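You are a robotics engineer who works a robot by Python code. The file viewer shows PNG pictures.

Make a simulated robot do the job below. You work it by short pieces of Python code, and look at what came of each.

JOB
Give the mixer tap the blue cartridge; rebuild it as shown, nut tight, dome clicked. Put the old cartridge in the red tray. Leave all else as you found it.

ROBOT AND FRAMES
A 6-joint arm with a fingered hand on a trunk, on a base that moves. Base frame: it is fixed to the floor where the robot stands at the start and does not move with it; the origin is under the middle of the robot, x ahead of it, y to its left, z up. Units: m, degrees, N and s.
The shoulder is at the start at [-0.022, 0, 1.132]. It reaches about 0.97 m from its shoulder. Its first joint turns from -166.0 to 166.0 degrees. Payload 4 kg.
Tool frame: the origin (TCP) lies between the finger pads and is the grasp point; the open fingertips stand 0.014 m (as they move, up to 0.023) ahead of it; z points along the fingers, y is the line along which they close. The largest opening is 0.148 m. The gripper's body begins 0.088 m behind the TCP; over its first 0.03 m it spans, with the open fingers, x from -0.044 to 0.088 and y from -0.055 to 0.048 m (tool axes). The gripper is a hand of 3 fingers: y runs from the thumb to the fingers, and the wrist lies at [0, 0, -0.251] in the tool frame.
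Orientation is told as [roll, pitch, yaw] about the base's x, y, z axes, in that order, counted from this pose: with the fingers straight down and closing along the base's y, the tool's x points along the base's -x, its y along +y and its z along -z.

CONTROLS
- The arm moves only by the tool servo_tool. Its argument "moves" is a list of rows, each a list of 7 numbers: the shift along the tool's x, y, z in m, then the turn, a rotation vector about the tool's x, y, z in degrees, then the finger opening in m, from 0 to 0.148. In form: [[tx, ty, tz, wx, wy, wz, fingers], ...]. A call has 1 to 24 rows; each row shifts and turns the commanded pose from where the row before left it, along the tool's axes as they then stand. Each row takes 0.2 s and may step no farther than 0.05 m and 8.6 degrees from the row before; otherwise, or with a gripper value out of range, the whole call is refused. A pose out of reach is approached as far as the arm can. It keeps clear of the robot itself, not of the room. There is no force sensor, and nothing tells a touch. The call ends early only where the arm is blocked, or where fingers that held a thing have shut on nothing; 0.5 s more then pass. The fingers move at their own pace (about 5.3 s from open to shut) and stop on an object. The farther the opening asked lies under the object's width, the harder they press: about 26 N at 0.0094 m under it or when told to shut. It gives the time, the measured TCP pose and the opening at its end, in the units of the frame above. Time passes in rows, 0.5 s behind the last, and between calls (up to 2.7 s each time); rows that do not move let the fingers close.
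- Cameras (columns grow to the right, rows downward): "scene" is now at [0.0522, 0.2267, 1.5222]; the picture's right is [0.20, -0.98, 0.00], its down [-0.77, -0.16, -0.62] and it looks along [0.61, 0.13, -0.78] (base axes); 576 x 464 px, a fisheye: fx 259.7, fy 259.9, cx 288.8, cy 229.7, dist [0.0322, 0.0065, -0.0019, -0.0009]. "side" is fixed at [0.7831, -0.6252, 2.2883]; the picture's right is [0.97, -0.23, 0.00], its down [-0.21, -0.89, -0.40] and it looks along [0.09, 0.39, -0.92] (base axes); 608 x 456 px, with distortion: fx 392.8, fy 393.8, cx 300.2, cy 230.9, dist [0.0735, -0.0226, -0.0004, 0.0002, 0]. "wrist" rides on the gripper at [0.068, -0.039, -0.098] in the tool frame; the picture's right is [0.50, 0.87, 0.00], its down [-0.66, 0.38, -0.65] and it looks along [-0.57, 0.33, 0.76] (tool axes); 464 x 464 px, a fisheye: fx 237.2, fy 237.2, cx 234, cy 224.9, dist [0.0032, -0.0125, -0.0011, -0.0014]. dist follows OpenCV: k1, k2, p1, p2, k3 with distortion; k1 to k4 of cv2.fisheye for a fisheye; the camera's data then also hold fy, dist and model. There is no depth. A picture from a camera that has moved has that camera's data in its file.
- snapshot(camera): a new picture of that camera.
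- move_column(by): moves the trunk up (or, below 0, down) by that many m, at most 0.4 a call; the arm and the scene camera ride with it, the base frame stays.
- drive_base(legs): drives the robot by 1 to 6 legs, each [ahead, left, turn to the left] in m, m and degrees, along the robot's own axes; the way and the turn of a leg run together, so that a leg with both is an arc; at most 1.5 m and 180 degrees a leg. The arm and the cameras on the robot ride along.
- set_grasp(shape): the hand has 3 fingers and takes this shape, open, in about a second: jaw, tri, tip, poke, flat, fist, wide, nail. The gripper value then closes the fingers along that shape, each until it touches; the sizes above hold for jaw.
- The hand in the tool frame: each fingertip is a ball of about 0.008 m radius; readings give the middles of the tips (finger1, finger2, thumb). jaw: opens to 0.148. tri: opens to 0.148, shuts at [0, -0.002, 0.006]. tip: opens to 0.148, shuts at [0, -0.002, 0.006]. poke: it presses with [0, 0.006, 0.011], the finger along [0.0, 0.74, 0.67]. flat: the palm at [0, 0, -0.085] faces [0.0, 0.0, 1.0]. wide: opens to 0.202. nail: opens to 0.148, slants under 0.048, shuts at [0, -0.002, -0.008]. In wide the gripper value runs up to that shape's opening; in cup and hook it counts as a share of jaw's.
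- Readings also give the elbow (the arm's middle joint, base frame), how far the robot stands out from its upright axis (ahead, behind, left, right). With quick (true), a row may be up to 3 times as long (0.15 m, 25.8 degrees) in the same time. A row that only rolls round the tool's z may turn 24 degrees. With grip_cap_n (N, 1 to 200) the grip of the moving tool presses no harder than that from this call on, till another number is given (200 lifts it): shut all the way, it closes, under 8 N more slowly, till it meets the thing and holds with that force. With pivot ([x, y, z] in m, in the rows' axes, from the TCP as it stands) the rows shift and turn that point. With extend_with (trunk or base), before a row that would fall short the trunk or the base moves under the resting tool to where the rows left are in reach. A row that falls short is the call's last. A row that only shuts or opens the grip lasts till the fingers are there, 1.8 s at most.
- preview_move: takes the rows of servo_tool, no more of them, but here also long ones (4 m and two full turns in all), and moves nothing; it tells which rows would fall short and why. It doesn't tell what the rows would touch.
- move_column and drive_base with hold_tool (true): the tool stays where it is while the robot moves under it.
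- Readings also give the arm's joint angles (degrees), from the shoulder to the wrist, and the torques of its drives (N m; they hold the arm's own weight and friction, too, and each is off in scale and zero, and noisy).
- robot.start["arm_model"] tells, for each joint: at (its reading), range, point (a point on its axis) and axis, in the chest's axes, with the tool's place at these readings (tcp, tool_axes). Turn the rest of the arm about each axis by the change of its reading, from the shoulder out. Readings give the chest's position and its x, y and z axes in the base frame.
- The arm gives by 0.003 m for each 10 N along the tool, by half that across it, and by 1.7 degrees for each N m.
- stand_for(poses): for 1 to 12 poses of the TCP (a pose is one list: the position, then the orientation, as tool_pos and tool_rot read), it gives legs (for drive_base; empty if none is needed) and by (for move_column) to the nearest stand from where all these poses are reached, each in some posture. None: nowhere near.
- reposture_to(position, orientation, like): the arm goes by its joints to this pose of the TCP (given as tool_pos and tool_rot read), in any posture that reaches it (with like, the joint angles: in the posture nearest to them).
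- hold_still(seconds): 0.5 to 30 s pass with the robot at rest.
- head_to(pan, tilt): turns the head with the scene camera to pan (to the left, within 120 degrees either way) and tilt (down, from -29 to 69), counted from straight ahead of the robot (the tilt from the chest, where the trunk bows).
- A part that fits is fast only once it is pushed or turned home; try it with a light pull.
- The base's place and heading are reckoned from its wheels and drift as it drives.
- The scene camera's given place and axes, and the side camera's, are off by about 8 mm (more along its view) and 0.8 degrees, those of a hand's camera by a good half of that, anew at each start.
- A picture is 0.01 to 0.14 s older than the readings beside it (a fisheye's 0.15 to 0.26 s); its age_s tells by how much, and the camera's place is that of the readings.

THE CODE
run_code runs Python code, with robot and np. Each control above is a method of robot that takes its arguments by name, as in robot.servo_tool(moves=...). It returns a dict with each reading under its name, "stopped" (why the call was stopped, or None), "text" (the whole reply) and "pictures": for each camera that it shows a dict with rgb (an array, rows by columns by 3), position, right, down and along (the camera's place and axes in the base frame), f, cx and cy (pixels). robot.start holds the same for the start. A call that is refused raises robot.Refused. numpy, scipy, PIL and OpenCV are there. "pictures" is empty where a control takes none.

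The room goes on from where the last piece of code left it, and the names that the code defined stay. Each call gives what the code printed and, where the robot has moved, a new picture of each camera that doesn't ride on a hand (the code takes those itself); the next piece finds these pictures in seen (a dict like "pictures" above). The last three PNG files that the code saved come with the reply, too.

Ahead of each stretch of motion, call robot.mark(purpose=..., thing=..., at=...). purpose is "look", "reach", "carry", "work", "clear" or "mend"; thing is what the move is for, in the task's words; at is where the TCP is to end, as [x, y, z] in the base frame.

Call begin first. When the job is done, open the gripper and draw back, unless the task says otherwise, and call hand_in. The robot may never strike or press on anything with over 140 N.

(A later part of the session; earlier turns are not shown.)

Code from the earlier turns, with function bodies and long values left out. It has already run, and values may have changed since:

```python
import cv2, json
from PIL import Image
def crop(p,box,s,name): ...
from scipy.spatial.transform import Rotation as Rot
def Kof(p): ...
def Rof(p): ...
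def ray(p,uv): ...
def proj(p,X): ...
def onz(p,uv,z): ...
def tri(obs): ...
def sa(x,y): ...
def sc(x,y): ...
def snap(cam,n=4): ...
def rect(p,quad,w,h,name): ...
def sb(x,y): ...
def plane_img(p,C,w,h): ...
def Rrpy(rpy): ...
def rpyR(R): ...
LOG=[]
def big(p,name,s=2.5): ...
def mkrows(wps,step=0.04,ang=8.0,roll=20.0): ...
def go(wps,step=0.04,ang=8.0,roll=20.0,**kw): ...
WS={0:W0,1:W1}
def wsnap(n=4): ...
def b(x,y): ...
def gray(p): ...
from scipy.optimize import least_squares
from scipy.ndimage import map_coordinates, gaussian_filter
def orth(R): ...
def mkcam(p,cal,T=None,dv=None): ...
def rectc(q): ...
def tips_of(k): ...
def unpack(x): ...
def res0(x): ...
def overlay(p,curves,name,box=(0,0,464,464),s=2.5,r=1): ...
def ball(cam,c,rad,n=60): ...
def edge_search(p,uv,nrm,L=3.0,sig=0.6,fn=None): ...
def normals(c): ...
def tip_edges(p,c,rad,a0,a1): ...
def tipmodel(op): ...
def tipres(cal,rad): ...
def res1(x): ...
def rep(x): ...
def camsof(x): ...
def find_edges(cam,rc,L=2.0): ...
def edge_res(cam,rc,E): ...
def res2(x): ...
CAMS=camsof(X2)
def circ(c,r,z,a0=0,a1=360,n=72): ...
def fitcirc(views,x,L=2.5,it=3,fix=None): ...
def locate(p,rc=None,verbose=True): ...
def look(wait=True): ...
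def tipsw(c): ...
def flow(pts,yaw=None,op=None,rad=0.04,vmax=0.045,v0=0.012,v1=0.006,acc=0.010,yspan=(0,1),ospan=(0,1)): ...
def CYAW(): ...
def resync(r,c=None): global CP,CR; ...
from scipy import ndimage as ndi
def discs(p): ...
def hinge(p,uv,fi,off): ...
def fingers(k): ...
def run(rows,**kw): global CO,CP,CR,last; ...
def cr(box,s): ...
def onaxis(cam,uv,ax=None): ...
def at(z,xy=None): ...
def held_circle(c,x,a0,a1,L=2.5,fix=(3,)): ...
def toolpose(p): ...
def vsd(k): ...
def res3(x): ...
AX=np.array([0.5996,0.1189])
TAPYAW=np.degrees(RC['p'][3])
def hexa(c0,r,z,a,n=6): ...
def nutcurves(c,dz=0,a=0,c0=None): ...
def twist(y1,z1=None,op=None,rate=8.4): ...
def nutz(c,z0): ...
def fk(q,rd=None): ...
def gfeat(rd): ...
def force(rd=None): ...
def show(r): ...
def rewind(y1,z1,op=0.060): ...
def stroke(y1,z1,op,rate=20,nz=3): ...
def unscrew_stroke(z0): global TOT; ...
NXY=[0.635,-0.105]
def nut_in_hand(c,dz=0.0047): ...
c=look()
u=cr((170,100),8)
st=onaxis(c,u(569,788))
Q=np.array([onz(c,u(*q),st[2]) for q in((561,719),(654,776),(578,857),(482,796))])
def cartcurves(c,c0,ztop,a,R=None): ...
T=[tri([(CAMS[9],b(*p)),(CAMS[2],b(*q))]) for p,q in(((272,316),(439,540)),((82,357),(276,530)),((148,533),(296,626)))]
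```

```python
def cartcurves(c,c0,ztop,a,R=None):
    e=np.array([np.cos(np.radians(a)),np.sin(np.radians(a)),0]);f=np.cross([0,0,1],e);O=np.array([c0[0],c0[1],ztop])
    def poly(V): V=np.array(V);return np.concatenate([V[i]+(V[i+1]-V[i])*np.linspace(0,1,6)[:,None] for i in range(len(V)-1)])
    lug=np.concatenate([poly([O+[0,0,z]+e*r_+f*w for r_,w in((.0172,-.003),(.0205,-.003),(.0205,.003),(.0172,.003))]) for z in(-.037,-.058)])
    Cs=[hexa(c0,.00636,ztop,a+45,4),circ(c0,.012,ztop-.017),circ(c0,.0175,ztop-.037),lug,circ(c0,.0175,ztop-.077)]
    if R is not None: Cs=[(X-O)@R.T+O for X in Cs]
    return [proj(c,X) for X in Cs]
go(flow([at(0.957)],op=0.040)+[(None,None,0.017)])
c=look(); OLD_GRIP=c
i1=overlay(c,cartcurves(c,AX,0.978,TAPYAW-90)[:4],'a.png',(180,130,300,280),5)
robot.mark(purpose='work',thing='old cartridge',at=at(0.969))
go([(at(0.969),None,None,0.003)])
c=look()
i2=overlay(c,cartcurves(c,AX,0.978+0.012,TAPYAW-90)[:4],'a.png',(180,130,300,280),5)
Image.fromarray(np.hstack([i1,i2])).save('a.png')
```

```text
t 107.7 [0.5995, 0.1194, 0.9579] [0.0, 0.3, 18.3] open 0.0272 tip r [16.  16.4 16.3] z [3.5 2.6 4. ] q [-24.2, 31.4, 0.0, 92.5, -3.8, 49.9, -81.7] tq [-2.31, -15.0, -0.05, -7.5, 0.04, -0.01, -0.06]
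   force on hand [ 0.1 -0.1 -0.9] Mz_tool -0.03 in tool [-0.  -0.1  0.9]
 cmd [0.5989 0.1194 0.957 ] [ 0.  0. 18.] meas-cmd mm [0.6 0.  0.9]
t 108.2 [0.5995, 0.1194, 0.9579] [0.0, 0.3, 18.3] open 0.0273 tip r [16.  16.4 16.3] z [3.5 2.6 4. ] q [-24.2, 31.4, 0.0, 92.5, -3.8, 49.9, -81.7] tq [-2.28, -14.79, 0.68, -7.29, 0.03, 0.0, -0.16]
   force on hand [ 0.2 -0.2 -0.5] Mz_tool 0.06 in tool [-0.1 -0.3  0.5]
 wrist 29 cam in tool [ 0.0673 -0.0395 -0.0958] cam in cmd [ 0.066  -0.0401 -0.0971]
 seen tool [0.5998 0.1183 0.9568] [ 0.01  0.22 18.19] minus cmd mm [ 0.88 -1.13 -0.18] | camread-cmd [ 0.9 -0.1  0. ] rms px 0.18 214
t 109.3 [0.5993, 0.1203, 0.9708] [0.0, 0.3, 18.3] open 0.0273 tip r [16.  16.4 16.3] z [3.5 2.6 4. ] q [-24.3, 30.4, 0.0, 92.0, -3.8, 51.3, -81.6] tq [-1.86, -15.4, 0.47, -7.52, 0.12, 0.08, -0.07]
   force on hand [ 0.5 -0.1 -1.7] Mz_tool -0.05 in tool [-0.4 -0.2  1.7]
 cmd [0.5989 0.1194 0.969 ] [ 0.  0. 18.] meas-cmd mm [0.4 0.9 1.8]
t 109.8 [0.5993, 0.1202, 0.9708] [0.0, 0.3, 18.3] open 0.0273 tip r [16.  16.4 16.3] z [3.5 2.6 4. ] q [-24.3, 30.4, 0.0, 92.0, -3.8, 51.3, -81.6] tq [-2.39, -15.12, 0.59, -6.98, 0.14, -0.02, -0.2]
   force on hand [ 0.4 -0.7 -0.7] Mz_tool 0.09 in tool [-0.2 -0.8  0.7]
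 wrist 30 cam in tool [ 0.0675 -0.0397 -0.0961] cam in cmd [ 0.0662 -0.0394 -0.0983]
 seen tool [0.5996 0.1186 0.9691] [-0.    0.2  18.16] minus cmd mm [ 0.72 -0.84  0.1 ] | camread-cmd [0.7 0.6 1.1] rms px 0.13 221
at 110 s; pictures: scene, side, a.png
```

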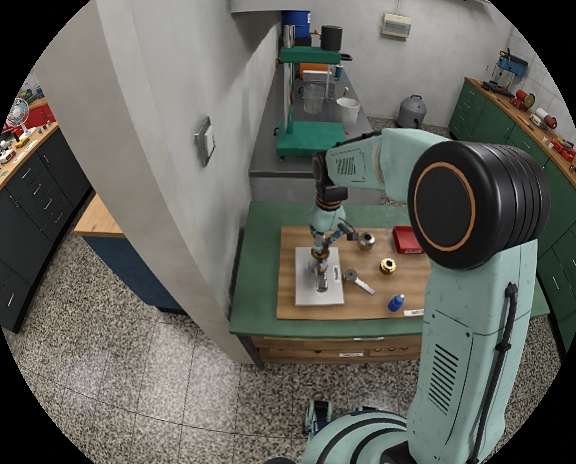

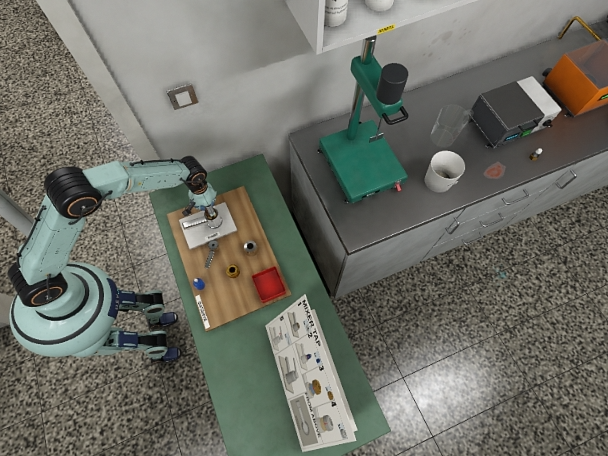

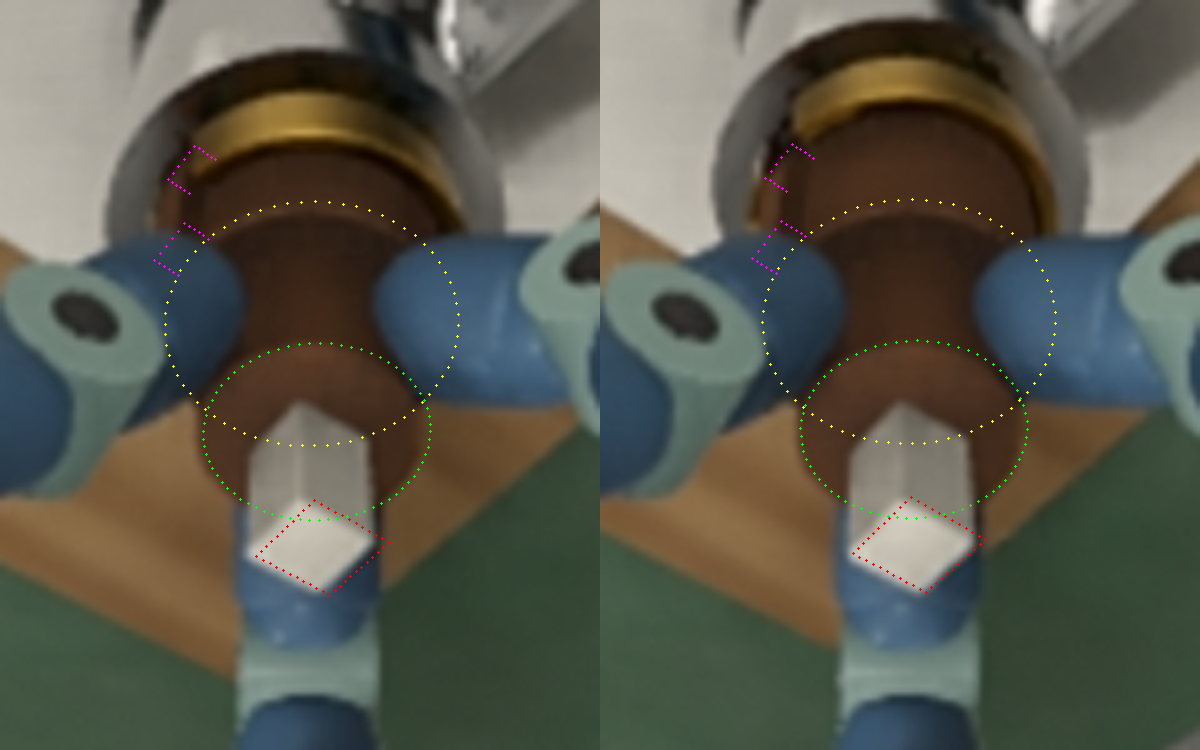

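```python
TXY=[0.762,-0.191]
robot.mark(purpose='carry',thing='old cartridge',at=at(0.887,TXY))
w=flow([at(1.018),at(0.985,TXY),at(0.893,TXY)],yaw=40,yspan=(0.2,0.8),rad=[0.02,0.05],vmax=0.028,v0=0.004,v1=0.004,acc=0.004)
print(len(w),robot.preview_move(moves=mkrows(w)[:24])['text'])
r=go(w)
c=look(); big(c,'a.png')
```

```text
24 every row is in reach
fingertips at the last pose, as now bent (base frame): [[0.748, -0.193, 0.89], [0.769, -0.175, 0.89], [0.775, -0.203, 0.889]]
t 114.9 [0.7642, -0.1912, 0.8915] [-0.1, 0.3, 40.3] open 0.027 tip r [16.6 16.4 16.3] z [3.1 2.6 4. ] q [7.8, 55.0, 0.0, 56.1, 0.8, 61.8, -138.3] tq [-0.12, -19.52, 0.24, -8.07, 0.0, -0.07, -0.09]
   force on hand [-0.2  0.4 -0.6] Mz_tool -0.03 in tool [-0.1  0.4  0.6]
 cmd [ 0.762 -0.191  0.893] [ 0.  0. 40.] meas-cmd mm [ 2.2 -0.2 -1.5]
t 115.4 [0.7642, -0.1912, 0.8917] [-0.1, 0.2, 40.3] open 0.027 tip r [16.6 16.4 16.3] z [3.1 2.6 4. ] q [7.8, 55.0, 0.0, 56.2, 0.8, 61.8, -138.3] tq [-0.41, -19.12, 0.03, -8.38, -0.02, -0.01, -0.17]
   force on hand [ 0.   0.2 -0.4] Mz_tool 0.06 in tool [-0.1  0.2  0.4]
 wrist 31 cam in tool [ 0.0682 -0.0389 -0.0975] cam in cmd [ 0.0661 -0.0406 -0.0965]
 seen tool [ 0.7644 -0.1921  0.8912] [-0.06  0.33 40.18] minus cmd mm [ 2.45 -1.11 -1.77] | camread-cmd [ 2.  -0.4 -1.5] rms px 0.32 186
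at 115 s; pictures: scene, side, a.png
```

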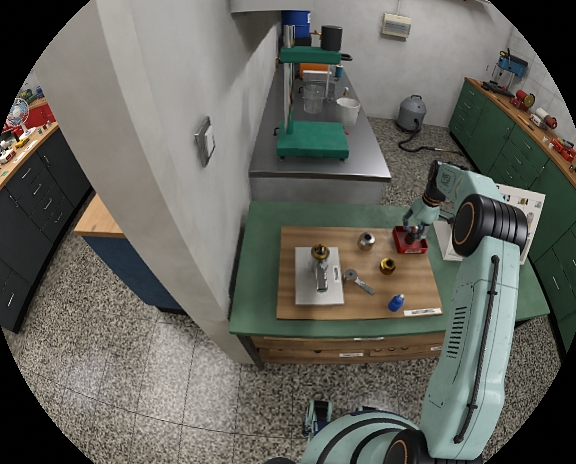

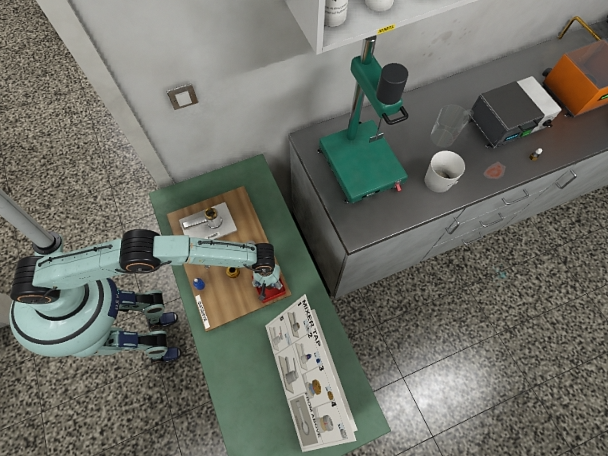

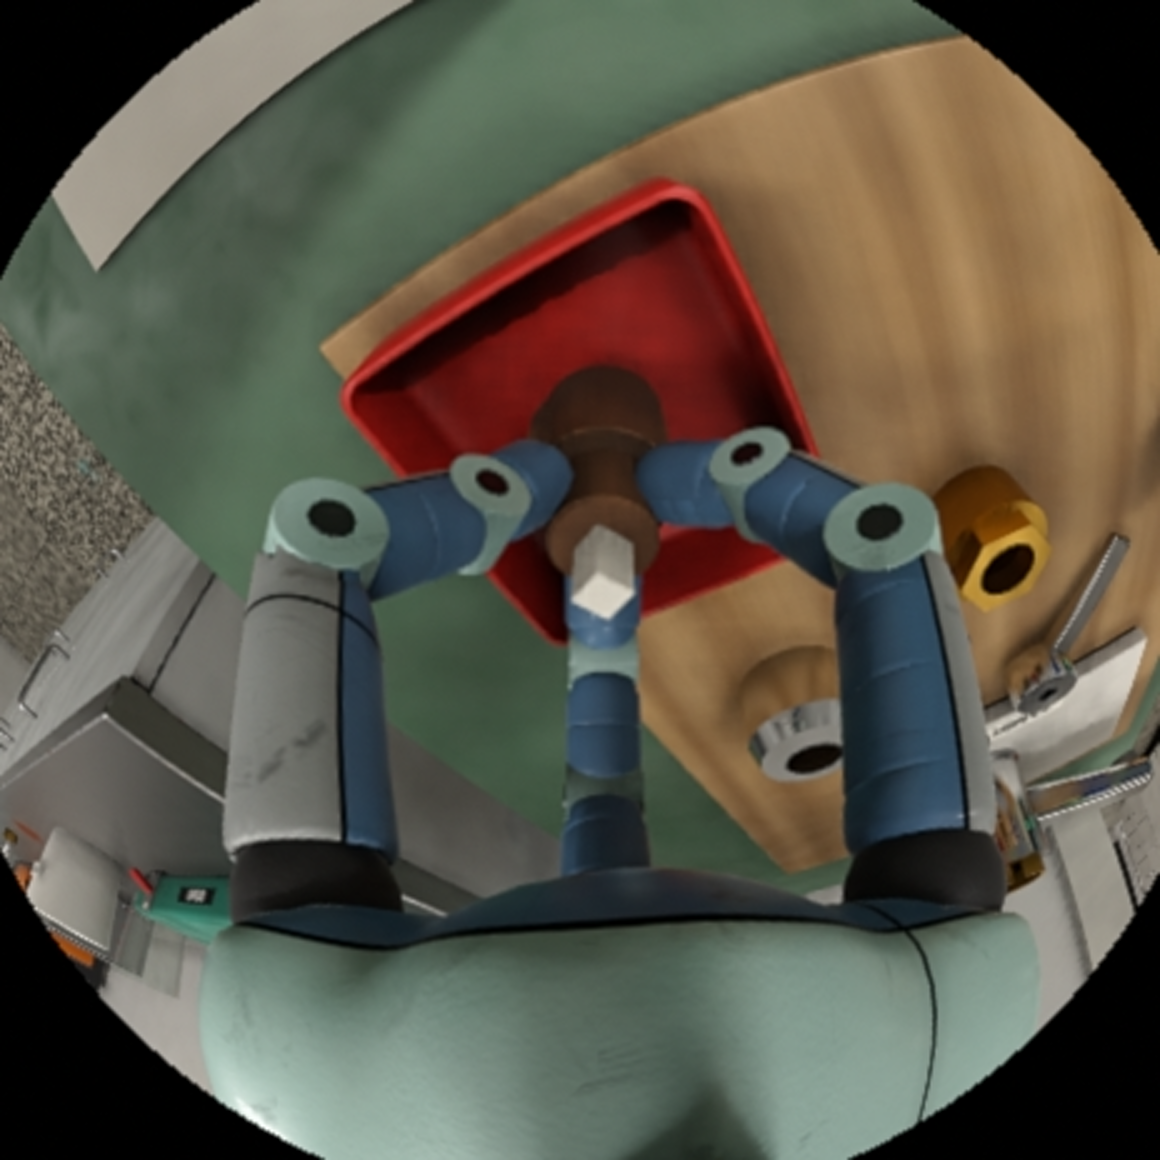

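```python
r=go([(at(0.8875,TXY),None,None,0.002)])
if force()[0][2]<1.2: r=go([(at(0.8855,TXY),None,None,0.002)])
c2=CAMS[2];u=cr((205,76),18)
Q=np.array([onz(c2,u(*q),0.905) for q in((308,598),(428,714),(543,592),(417,480))]);m=Q.mean(0);print(m,np.degrees(np.arctan2(Q[:,1]-m[1],Q[:,0]-m[0])))
q=onz(c2,u(225,705),0.868);print(np.degrees(np.arctan2(q[1]-m[1],q[0]-m[0])))
```

```text
t 116.2 [0.763, -0.1919, 0.8879] [0.3, 0.0, 40.2] open 0.027 tip r [16.6 16.4 16.3] z [3.1 2.6 4. ] q [7.9, 55.4, 0.0, 55.9, 1.3, 61.7, -138.7] tq [-0.43, -16.9, 0.42, -6.9, -0.01, -0.1, -0.05]
   force on hand [-0.3  0.3  3.4] Mz_tool -0.06 in tool [ 0.   0.4 -3.4]
 cmd [ 0.762  -0.191   0.8875] [ 0.  0. 40.] meas-cmd mm [ 1.  -0.9  0.4]
[ 0.5071 -0.1286  0.905 ] [ -67.5901   23.3686  114.021  -155.2587]
-20.381387237907482
at 116 s; pictures: scene, side
```

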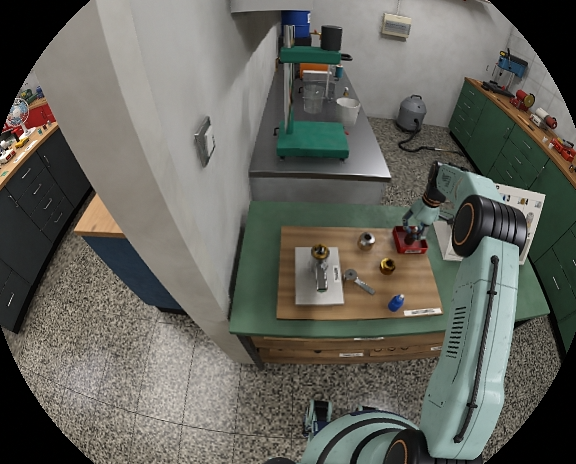

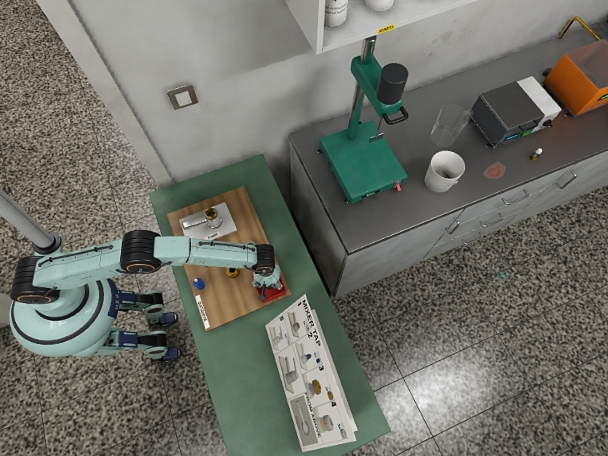

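```python
BXY=[0.5065,-0.128]
robot.mark(purpose='clear',thing='old cartridge',at=at(0.93,TXY))
go([(None,None,0.044),(at(0.894,TXY),None,0.044),(at(0.908,TXY),None,0.044),(at(0.93,TXY),None,0.044)])
robot.mark(purpose='reach',thing='blue cartridge',at=at(0.884,BXY))
w=flow([at(0.958,[0.755,-0.189]),at(0.958,BXY),at(0.918,BXY)],yaw=74,rad=[0.025,0.025],v0=0.015,v1=0.008)
print(len(w),robot.preview_move(moves=mkrows(w)[:24])['text'])
go(w)
c=look(); big(c,'b.png'); overlay(c,cartcurves(c,[0.5071,-0.1284],0.905,-21.4),'a.png',(190,115,290,215),11);
```

```text
t 118.2 [0.764, -0.1903, 0.9287] [0.3, 0.0, 40.2] open 0.045 tip r [28.5 29.9 29.6] z [6.  6.2 6.4] q [8.0, 52.3, 0.0, 55.3, 1.3, 65.5, -138.6] tq [-0.24, -18.37, 0.36, -8.38, 0.05, 0.06, -0.1]
   force on hand [ 0.3 -0.   0.4] Mz_tool -0.02 in tool [-0.2 -0.2 -0.4]
 cmd [ 0.762 -0.191  0.93 ] [ 0.  0. 40.] meas-cmd mm [ 2.   0.7 -1.3]
11 every row is in reach
fingertips at the last pose, as now bent (base frame): [[0.487, -0.148, 0.912], [0.501, -0.099, 0.912], [0.537, -0.136, 0.912]]
t 120.7 [0.5079, -0.1274, 0.9186] [0.3, -0.2, 74.3] open 0.045 tip r [28.5 29.9 29.6] z [6.  6.2 6.4] q [4.1, 19.8, 0.0, 122.8, 1.3, 30.3, -169.3] tq [-0.81, -11.85, 0.21, -4.95, 0.0, -0.06, -0.16]
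   force on hand [-0.  -0.  -3.1] Mz_tool 0.04 in tool [0.  0.  3.1]
 cmd [ 0.5065 -0.128   0.918 ] [ 0.  0. 74.] meas-cmd mm [1.4 0.6 0.6]
t 121.2 [0.5079, -0.1273, 0.9186] [0.2, -0.2, 74.3] open 0.045 tip r [28.5 29.9 29.6] z [6.  6.2 6.4] q [4.1, 19.8, 0.0, 122.8, 1.3, 30.3, -169.2] tq [-0.39, -11.14, 0.32, -5.28, -0.03, 0.03, -0.08]
   force on hand [ 0.2  0.8 -2.2] Mz_tool -0.04 in tool [-0.8 -0.   2.2]
 wrist 32 cam in tool [ 0.0684 -0.0397 -0.0972] cam in cmd [ 0.0675 -0.0415 -0.0974]
 seen tool [ 0.5089 -0.1292  0.9172] [ 0.1  -0.12 74.25] minus cmd mm [ 2.41 -1.15 -0.76] | camread-cmd [1.7 0.2 0.3] rms px 0.21 156
at 121 s; pictures: scene, side, b.png, a.png
```

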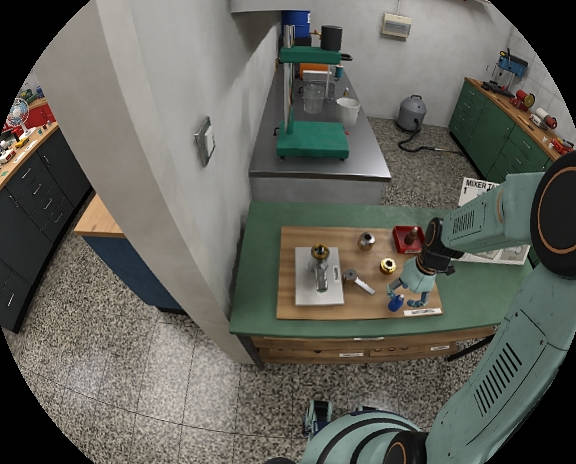

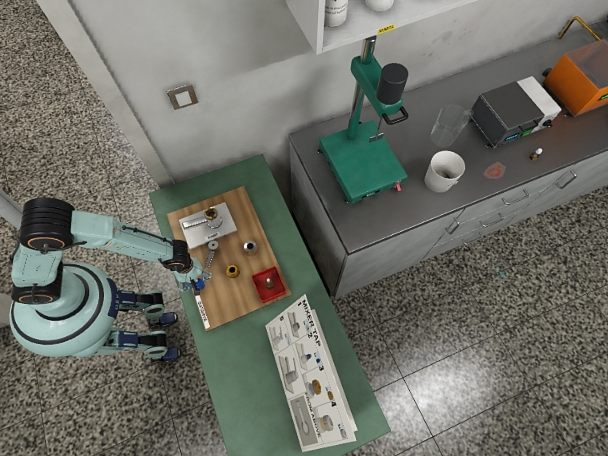

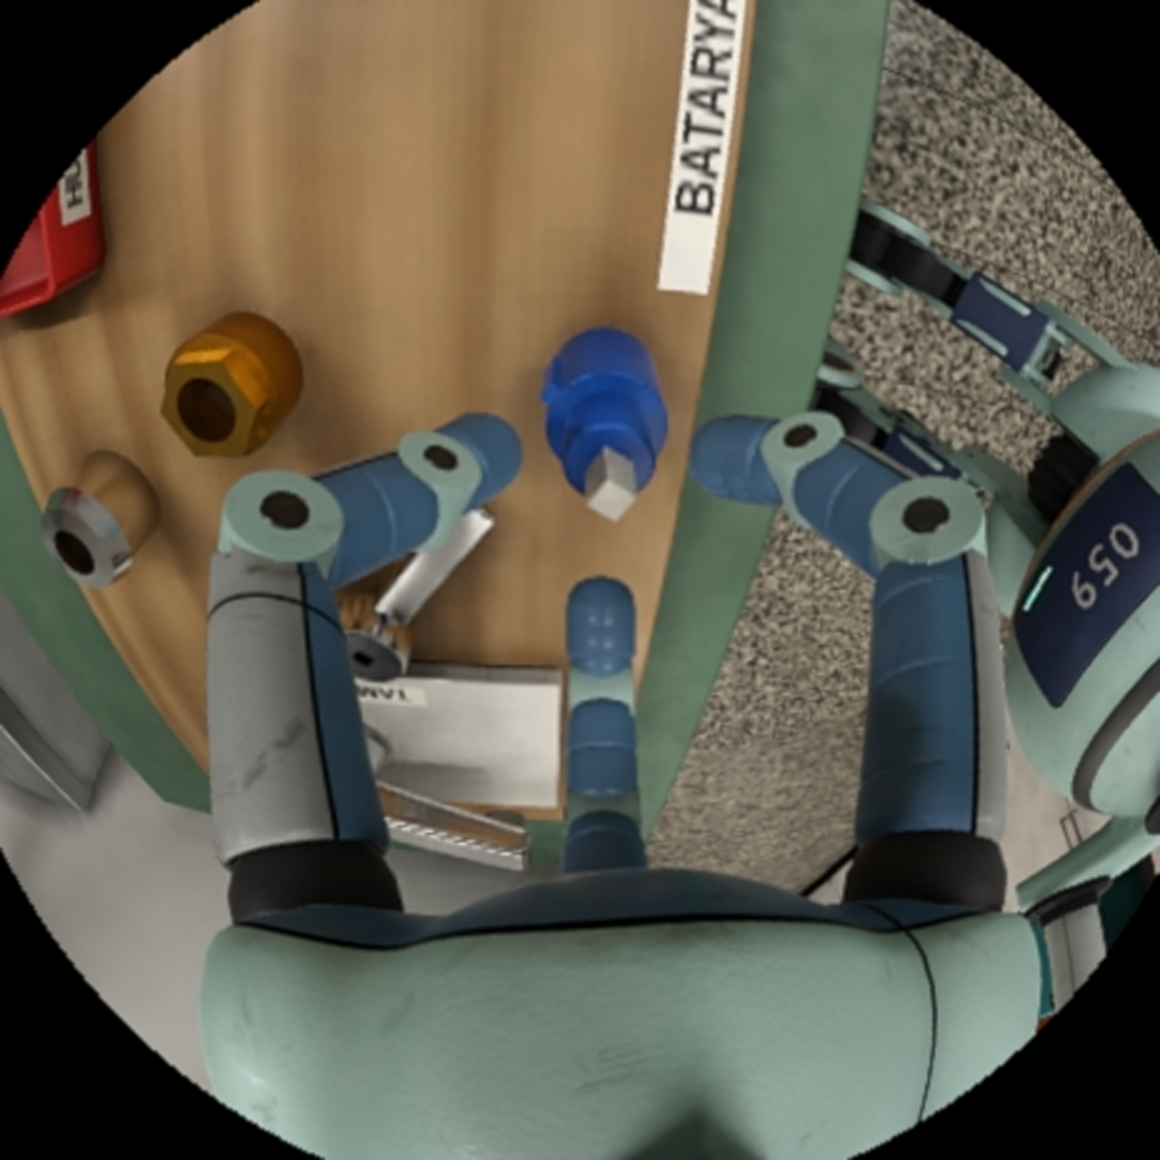

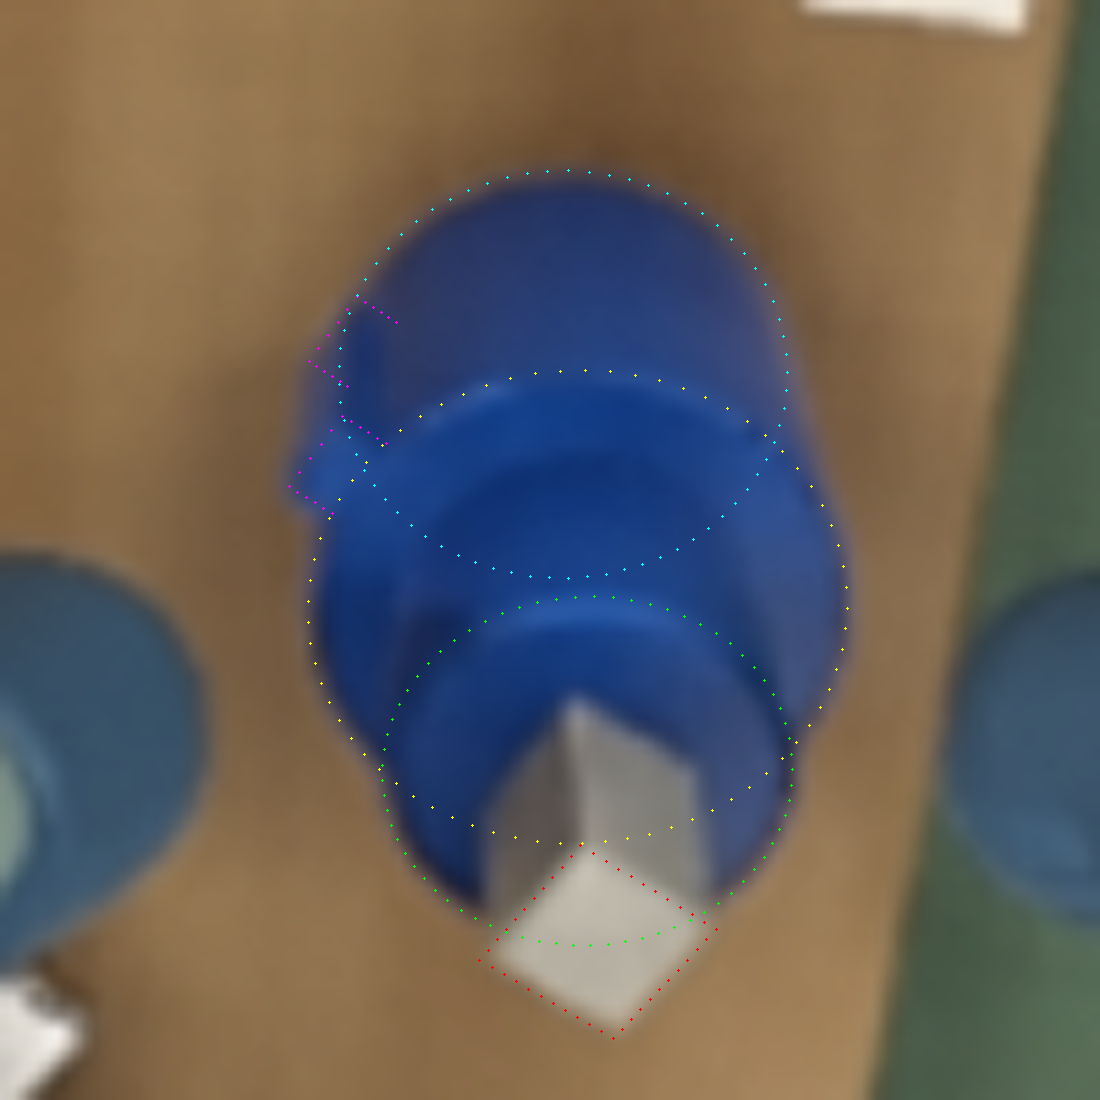

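```python
BXY=[0.5052,-0.1274]
go(flow([at(0.905,BXY),at(0.8845,BXY)],op=0.040,rad=0.005)+[(None,None,0.017)])
robot.mark(purpose='carry',thing='blue cartridge',at=at(0.957))
go(flow([at(0.900,BXY)],v0=0.003,acc=0.004))
c=look()
def polyedges(V,n=6,m=0.2):
    return [V[i]+(V[(i+1)%len(V)]-V[i])*np.linspace(m,1-m,n)[:,None] for i in range(len(V))]
def fit_rigid(c,curves,t0,R0_,sd,L=3.0,it=4,gmin=3):
    """curves: list of (N,3) arrays in the part's frame; gives the part's pose"""
    v=np.zeros(6)
    def P(v): return [proj(c,X@(Rot.from_rotvec(v[3:]).as_matrix()@R0_).T+t0+v[:3]) for X in curves]
    for _ in range(it):
        E=[]
        for uv in P(v):
            n=normals(uv);q,g=edge_search(c,uv,n,L=L);E.append((q,n,g>gmin))
        f=lambda v:np.r_[v/sd,np.concatenate([(((uv-q)*n).sum(1)/.3)[ok] for uv,(q,n,ok) in zip(P(v),E)])]
        s=least_squares(f,v,x_scale=sd,loss='soft_l1');v=s.x;L=max(1.3,L*.7)
    R=Rot.from_rotvec(v[3:]).as_matrix()@R0_; t=t0+v[:3]
    print(' part',t,Rot.from_matrix(R).as_euler('zyx',degrees=True).round(2),'axis',R[:,2],'mad px',(np.median(np.abs(s.fun[6:]))*.3).round(2),'in tool mm',((c['R'].T@(t-c['t']))*1000).round(2))
    return t,R,P(v)
def Rz(a): return Rot.from_euler('z',a,degrees=True).as_matrix()
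def fit_cart(c,a,dz=0.0212):
    ca=rpyR(c['R'])[2]+210-a
    sq=np.array([[1,1,0],[-1,1,0],[-1,-1,0],[1,-1,0]])*0.0044
    cur=polyedges(sq,7)+[circ((0,0),.0170,-.0765,ca-35,ca+35,14),circ((0,0),.0119,-.0175,ca+85,ca+120,6),circ((0,0),.0119,-.0175,ca-120,ca-85,6)]
    cur+=[np.array([[.0174*np.cos(np.radians(ca-77)),.0174*np.sin(np.radians(ca-77)),z] for z in np.linspace(-.075,-.06,5)])]
    t,R,U=fit_rigid(c,cur,c['t']+[0,0,dz],Rz(a),np.array([.001,.001,.001,.02,.02,.05]))
    print('  bottom',t-R[:,2]*.077,'lug az',np.degrees(np.arctan2(R[1,0],R[0,0])).round(2)); return t,R,U
fit_cart(CAMS[32],-21.4,0.905-0.9172)
t,R,U=fit_cart(c,-21.4)
overlay(c,U,'a.png',(180,130,300,260),8);
```

```text
t 123.4 [0.5049, -0.1271, 0.8868] [0.2, -0.2, 74.3] open 0.0194 tip r [19.9 18.7 17.1] z [6.9 5.4 6.1] q [4.0, 24.1, 0.0, 123.4, 1.4, 25.5, -169.3] tq [-0.64, -11.57, 0.21, -4.52, -0.03, -0.21, -0.08]
   force on hand [-0.6  0.7 -1.7] Mz_tool -0.02 in tool [-0.5  0.8  1.7]
 cmd [ 0.5052 -0.1274  0.8845] [ 0.  0. 74.] meas-cmd mm [-0.3  0.3  2.3]
t 124.7 [0.5067, -0.1282, 0.8996] [0.2, -0.2, 74.3] open 0.0177 tip r [20.4 19.3 15.5] z [6.5 6.4 6.1] q [4.0, 22.1, 0.0, 123.4, 1.4, 27.4, -169.3] tq [-0.34, -11.53, 0.38, -5.36, 0.0, -0.04, -0.12]
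   force on hand [-0.1  0.6 -2.9] Mz_tool -0.01 in tool [-0.5  0.3  2.9]
 cmd [ 0.5052 -0.1274  0.9   ] [ 0.  0. 74.] meas-cmd mm [ 1.5 -0.8 -0.4]
t 125.2 [0.5068, -0.1282, 0.8995] [0.2, -0.2, 74.3] open 0.0193 tip r [20.  18.7 17.4] z [6.5 6.3 6.1] q [4.0, 22.1, 0.0, 123.4, 1.4, 27.4, -169.3] tq [-0.73, -11.8, 0.47, -5.12, 0.0, -0.04, -0.09]
   force on hand [-0.1  0.3 -3.3] Mz_tool -0.02 in tool [-0.3  0.1  3.3]
 wrist 33 cam in tool [ 0.0676 -0.038  -0.0967] cam in cmd [ 0.0681 -0.0404 -0.0958]
 seen tool [ 0.5073 -0.1282  0.8981] [ 0.05 -0.18 74.24] minus cmd mm [ 2.13 -0.81 -1.92] | camread-cmd [ 1.2 -0.6 -1. ] rms px 0.18 195
 part [ 0.5072 -0.1292  0.9058] [-20.72   0.1    0.34] axis [ 0.0018 -0.0059  1.    ] mad px 0.1 in tool mm [ 0.59  1.64 11.46]
  bottom [ 0.507  -0.1288  0.8288] lug az -20.72
 part [ 0.5066 -0.1289  0.919 ] [-22.22   2.08   1.83] axis [ 0.0363 -0.032   0.9988] mad px 0.2 in tool mm [  0.76   0.51 -20.92]
  bottom [ 0.5038 -0.1264  0.8421] lug az -22.16
at 125 s; pictures: scene, side, a.png
```

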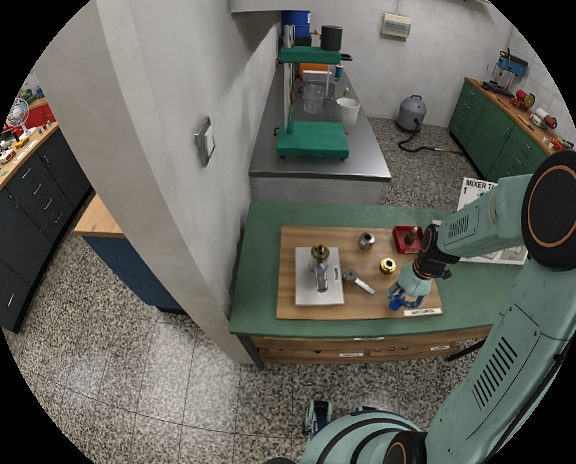

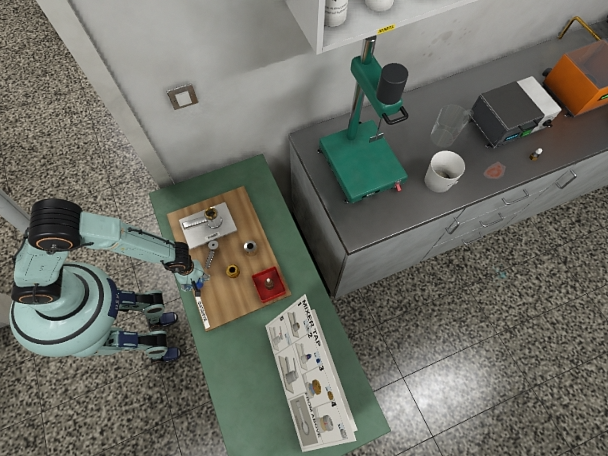

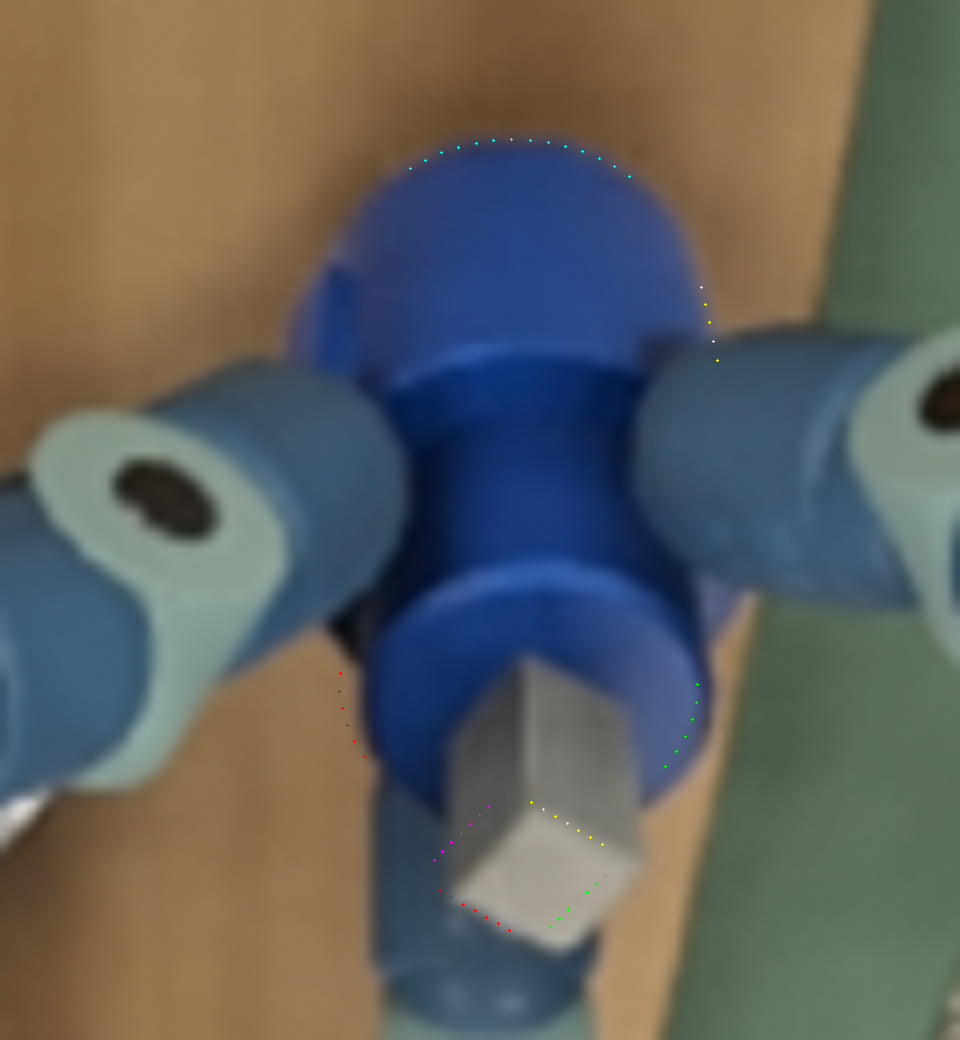

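```python
def track(p,q,pts,win=15):
    a=np.float32(pts).reshape(-1,1,2); o,st,e=cv2.calcOpticalFlowPyrLK(gray(p),gray(q),a,None,winSize=(win,win),maxLevel=1); return (o-a).reshape(-1,2)
r=robot.hold_still(seconds=1.0);show(r)
c=look(False)
u=cr((180,130),8)
print(track(CAMS[33],c,[u(545,880),u(530,660),u(165,500),u(950,395),u(522,135),u(335,275)]))
for k in(7,8,11,12,13,14,16,17,18,19,21,26,27,29,30,31,33,34):
    d=[x for x in discs(WS[k]) if x[1]<215 and not(355<x[0]<380 and x[1]<195)]
    print(k,np.round(d,1).tolist(),WS[k]['read']['opening'])
```

```text
t 126.2 [0.5067, -0.1282, 0.8995] [0.2, -0.2, 74.3] open 0.0184 tip r [20.3 19.5 16. ] z [7.  5.8 6.1] q [4.0, 22.1, 0.0, 123.4, 1.4, 27.4, -169.3] tq [-0.53, -11.95, 0.82, -5.06, 0.0, -0.05, -0.08]
   force on hand [-0.   0.6 -3.6] Mz_tool -0.03 in tool [-0.5  0.2  3.6]
 wrist 34 cam in tool [ 0.0676 -0.038  -0.0967] cam in cmd [ 0.0681 -0.0403 -0.0958]
 seen tool [ 0.5073 -0.1281  0.8979] [ 0.05 -0.19 74.22] minus cmd mm [ 2.09 -0.7  -2.06] | camread-cmd [ 1.1 -0.6 -1. ] rms px 0.19 194
[[ 0.259   0.1643]
 [ 0.0495  0.4239]
 [ 0.1019  0.0871]
 [ 0.075   0.1081]
 [ 0.7261 -0.3887]
 [-0.1647 -0.4459]]
7 [[121.4, 204.7], [184.3, 186.4], [312.7, 175.2], [363.0, 206.4]] 0.0371
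8 [[121.5, 204.8], [185.2, 187.1], [313.0, 175.2], [363.1, 206.4]] 0.0373
11 [[107.0, 202.9], [171.1, 181.7], [326.9, 170.6], [376.9, 204.7]] 0.0525
12 [[107.3, 203.0], [171.3, 181.7], [327.1, 170.9], [376.9, 204.7]] 0.0526
13 [[107.2, 202.9], [171.3, 181.9], [291.1, 188.2], [327.3, 171.1], [377.0, 204.7]] 0.0526
14 [[108.4, 203.0], [171.7, 181.4], [327.6, 171.7]] 0.0517
16 [[117.1, 204.4], [179.7, 184.4], [320.4, 173.0], [370.1, 205.4]] 0.0433
17 [[117.0, 204.3], [179.5, 184.1], [319.8, 173.8], [370.0, 205.8]] 0.0432
18 [[116.2, 203.9], [177.9, 183.2], [320.0, 172.3], [370.2, 205.1]] 0.0435
19 [[116.6, 204.0], [178.4, 183.3], [321.6, 172.6], [370.9, 205.3]] 0.0431
21 [[113.5, 203.6], [177.4, 184.1], [319.0, 174.3], [369.2, 205.9]] 0.0453
26 [[112.6, 203.5], [177.3, 184.2], [319.4, 174.0], [370.4, 205.7]] 0.0474
27 [[112.7, 203.5], [177.2, 184.2], [319.4, 174.0], [370.4, 205.6]] 0.0474
29 [[132.3, 207.0], [196.7, 192.9], [298.8, 182.0], [351.3, 209.1]] 0.0273
30 [[132.3, 206.9], [196.8, 193.2], [298.8, 182.0], [351.4, 209.1]] 0.0273
31 [[132.4, 207.0], [196.5, 192.6], [298.1, 180.8], [351.2, 208.5]] 0.027
33 [[140.2, 208.7], [200.3, 191.9], [257.6, 189.2], [300.4, 179.0], [350.3, 208.7]] 0.0193
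34 [[140.4, 208.6], [200.3, 191.9], [257.2, 189.0], [300.5, 179.1], [350.6, 208.7]] 0.0184
at 126 s; pictures: scene, side
```

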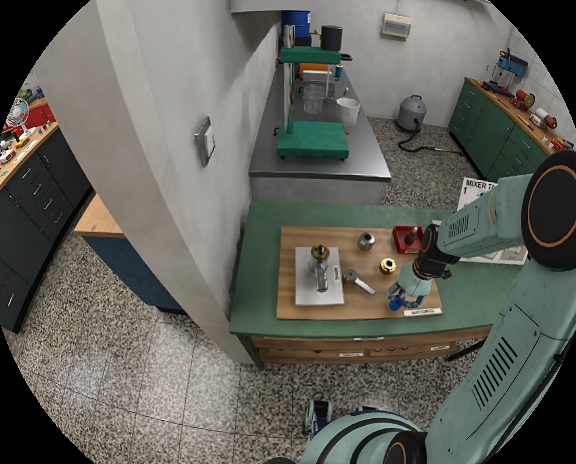

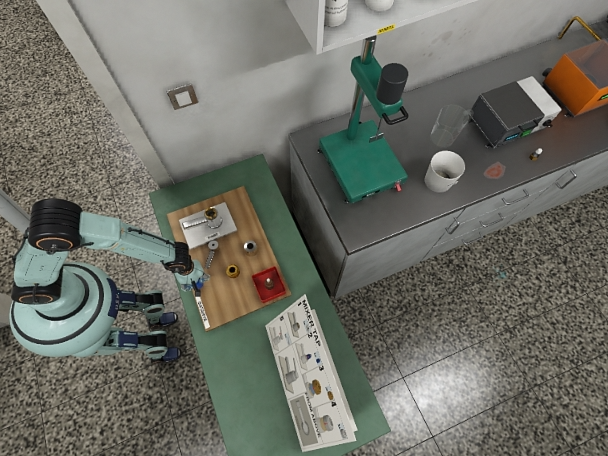

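```python
go([(None,None,None)]*2,grip_cap_n=8)
c=look()
print(track(CAMS[34],c,[u(545,880),u(530,660),u(165,500),u(950,395),u(522,135),u(335,275)]))
def dsc(p): print('  discs',np.round([x for x in discs(p) if x[1]<215 and not(355<x[0]<380 and x[1]<195)],1).tolist())
dsc(c)
crop(c,(180,130,300,260),8,'a.png');
```

```text
t 126.9 [0.5067, -0.1282, 0.8995] [0.2, -0.2, 74.3] open 0.0192 tip r [20.3 19.4 16.8] z [7.  7.1 6.1] q [4.0, 22.1, 0.0, 123.4, 1.4, 27.4, -169.3] tq [-0.52, -11.44, 0.21, -5.31, 0.02, -0.03, -0.16]
   force on hand [-0.1  0.1 -2.7] Mz_tool 0.03 in tool [-0.1  0.1  2.7]
 cmd [ 0.5052 -0.1274  0.9   ] [ 0.  0. 74.] meas-cmd mm [ 1.5 -0.8 -0.5]
t 127.4 [0.5067, -0.1282, 0.8995] [0.2, -0.2, 74.3] open 0.0192 tip r [20.3 19.5 16.8] z [7.  5.9 6.1] q [4.0, 22.1, 0.0, 123.4, 1.4, 27.4, -169.3] tq [-0.44, -11.37, -0.3, -5.03, 0.01, 0.0, -0.17]
   force on hand [ 0.1  0.2 -2.5] Mz_tool 0.03 in tool [-0.2 -0.   2.5]
 wrist 35 cam in tool [ 0.0676 -0.038  -0.0966] cam in cmd [ 0.0681 -0.0403 -0.0957]
 seen tool [ 0.5073 -0.1281  0.898 ] [ 0.04 -0.19 74.22] minus cmd mm [ 2.1  -0.7  -2.04] | camread-cmd [ 1.1 -0.6 -1.1] rms px 0.18 190
[[-0.0302  0.4562]
 [ 0.0487  0.4917]
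 [-0.4422  0.0775]
 [ 0.0491 -0.0142]
 [-0.3609 -0.5311]
 [-0.4132 -0.1417]]
  discs [[139.7, 208.5], [199.8, 192.1], [257.0, 189.1], [300.5, 179.1], [350.7, 208.5]]
at 127 s; pictures: scene, side, a.png
```

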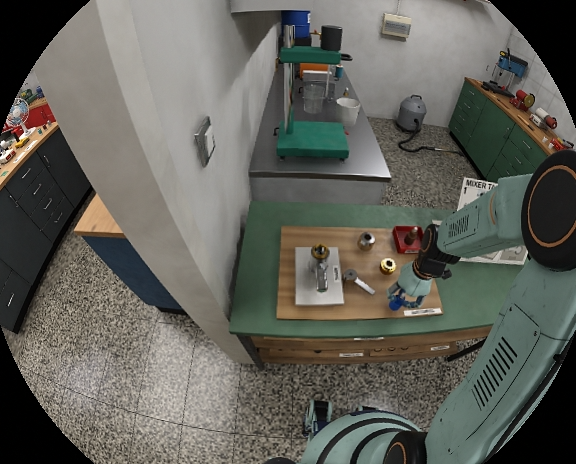

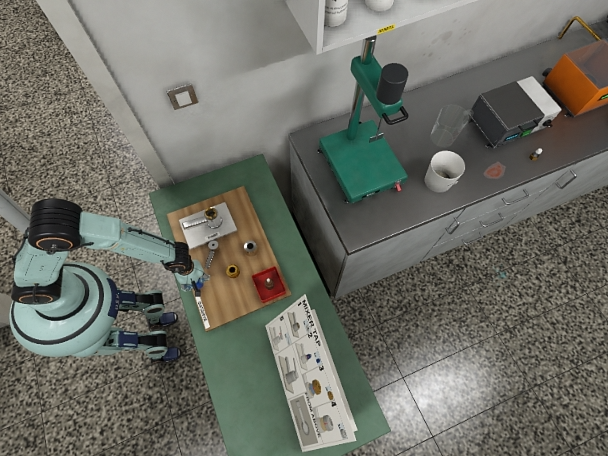

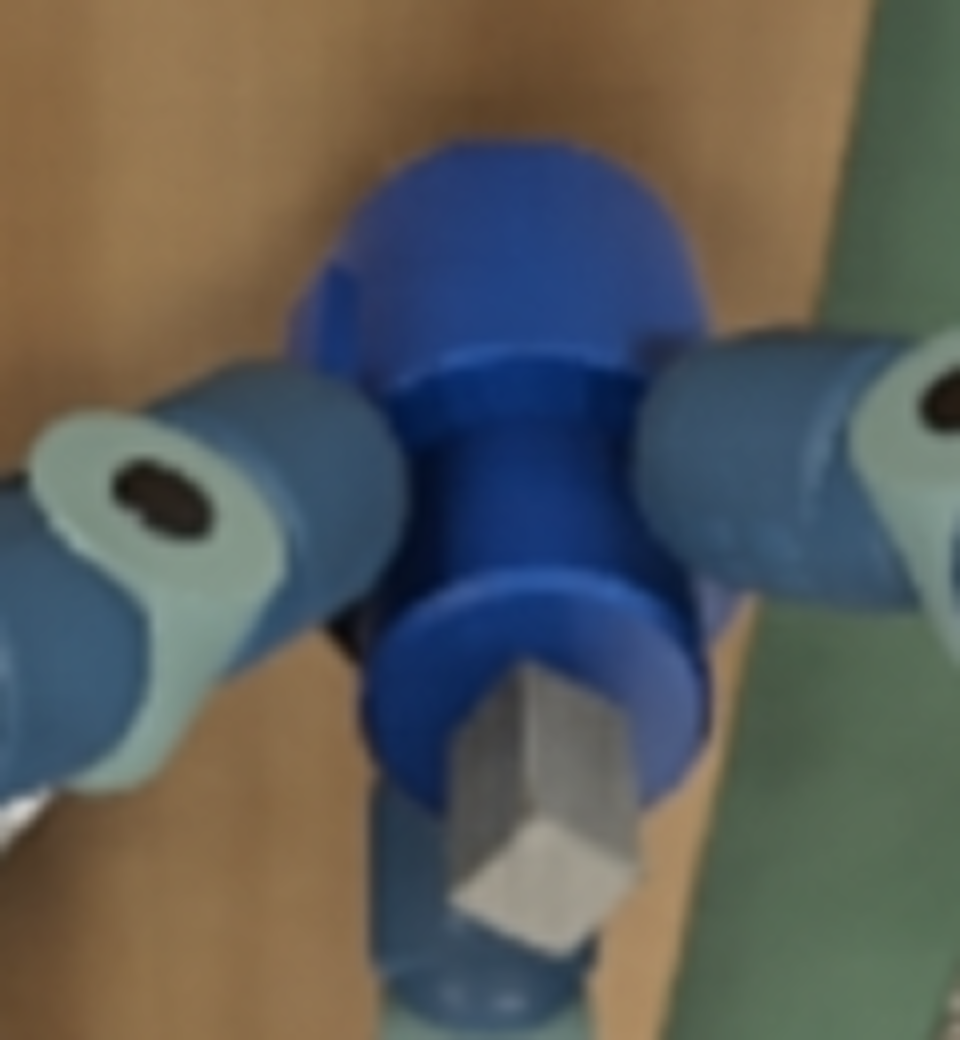

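```python
def stem_px(c,box=(215,205,275,270)):
    im=c['rgb'][box[1]:box[3],box[0]:box[2]].astype(float)
    m=(im.min(2)>0.72*im.max(2))&(im.mean(2)>60); g=gaussian_filter(im.mean(2)*m,3); j,i=np.unravel_index(g.argmax(),g.shape)
    mm=m&(im.mean(2)>0.88*g.max()); lab,n=ndi.label(ndi.binary_opening(mm,iterations=2)); y,x=ndi.center_of_mass(lab==lab[j,i]); return (x+box[0],y+box[1])
def fit_cart(c,a,uv=None,dz=0.0212,R0_=None):
    uv=stem_px(c) if uv is None else uv
    ca=rpyR(c['R'])[2]+210-a
    sq=np.array([[1,1,0],[-1,1,0],[-1,-1,0],[1,-1,0]])*0.0044
    cur=polyedges(sq,7)+[circ((0,0),.0172,-.0765,ca-40,ca+35,14),circ((0,0),.012,-.018,ca+80,ca+130,8),circ((0,0),.012,-.018,ca-130,ca-80,8),circ((0,0),.0118,-.0173,ca-30,ca+30,6),circ((0,0),.0173,-.0373,ca-25,ca+25,6)][:3]
    cur+=[np.array([[.0175*np.cos(np.radians(ca-75)),.0175*np.sin(np.radians(ca-75)),z] for z in np.linspace(-.075,-.066,4)])]
    t,R,U=fit_rigid(c,cur,onz(c,uv,c['t'][2]+dz),Rz(a) if R0_ is None else R0_,np.array([.002,.002,.0005,.03,.03,.05]))
    print('  bottom',t-R[:,2]*.077,'lug az',np.degrees(np.arctan2(R[1,0],R[0,0])).round(2),'axis in tool deg',np.degrees(c['R'].T@R[:,2])[:2].round(2)); return t,R,U
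print('old seated, free'); fit_cart(CAMS[28],-78.7,cr((170,100),8)(569,788),0.978-0.9915)
print('old gripped'); fit_cart(CAMS[29],-78.7,(242,239.4)); fit_cart(CAMS[30],-78.7,(242,239.4))
print('blue')
for k in(33,34,35): t,R,U=fit_cart(CAMS[k],-21.4,u(545,884))
overlay(c,U,'a.png',(180,130,300,260),8);
```

```text
old seated, free
 part [0.5995 0.1186 0.9782] [-78.29  -0.82   0.7 ] axis [-0.0144 -0.0121  0.9998] mad px 0.13 in tool mm [-0.24 -0.25 13.3 ]
  bottom [0.6006 0.1196 0.9012] lug az -78.29 axis in tool deg [ 1.25 -0.39]
old gripped
 part [0.5999 0.1173 0.9789] [-77.31  -0.49   2.74] axis [-0.0085 -0.0478  0.9988] mad px 0.1 in tool mm [  0.27  -0.97 -22.09]
  bottom [0.6006 0.121  0.902 ] lug az -77.29 axis in tool deg [ 1.53 -2.44]
 part [0.6    0.118  0.9907] [-76.94  -0.67   3.24] axis [-0.0117 -0.0566  0.9983] mad px 0.17 in tool mm [ -0.16  -0.66 -21.58]
  bottom [0.601  0.1224 0.9138] lug az -76.92 axis in tool deg [ 1.85 -2.87]
blue
 part [ 0.5045 -0.128   0.9189] [-19.71   0.29   1.38] axis [ 0.005  -0.0242  0.9997] mad px 0.2 in tool mm [  0.45   2.78 -20.87]
  bottom [ 0.5042 -0.1261  0.842 ] lug az -19.7 axis in tool deg [ 1.07 -0.6 ]
 part [ 0.5043 -0.1274  0.9186] [-20.1    0.24   1.07] axis [ 0.0041 -0.0187  0.9998] mad px 0.19 in tool mm [  0.04   3.04 -20.61]
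  bottom [ 0.504  -0.1259  0.8416] lug az -20.09 axis in tool deg [ 0.78 -0.47]
 part [ 0.5044 -0.1275  0.919 ] [-21.21   0.11   0.92] axis [ 0.0019 -0.016   0.9999] mad px 0.2 in tool mm [  0.12   2.92 -21.03]
  bottom [ 0.5043 -0.1263  0.842 ] lug az -21.2 axis in tool deg [ 0.66 -0.31]
at 127 s; pictures: a.png
```

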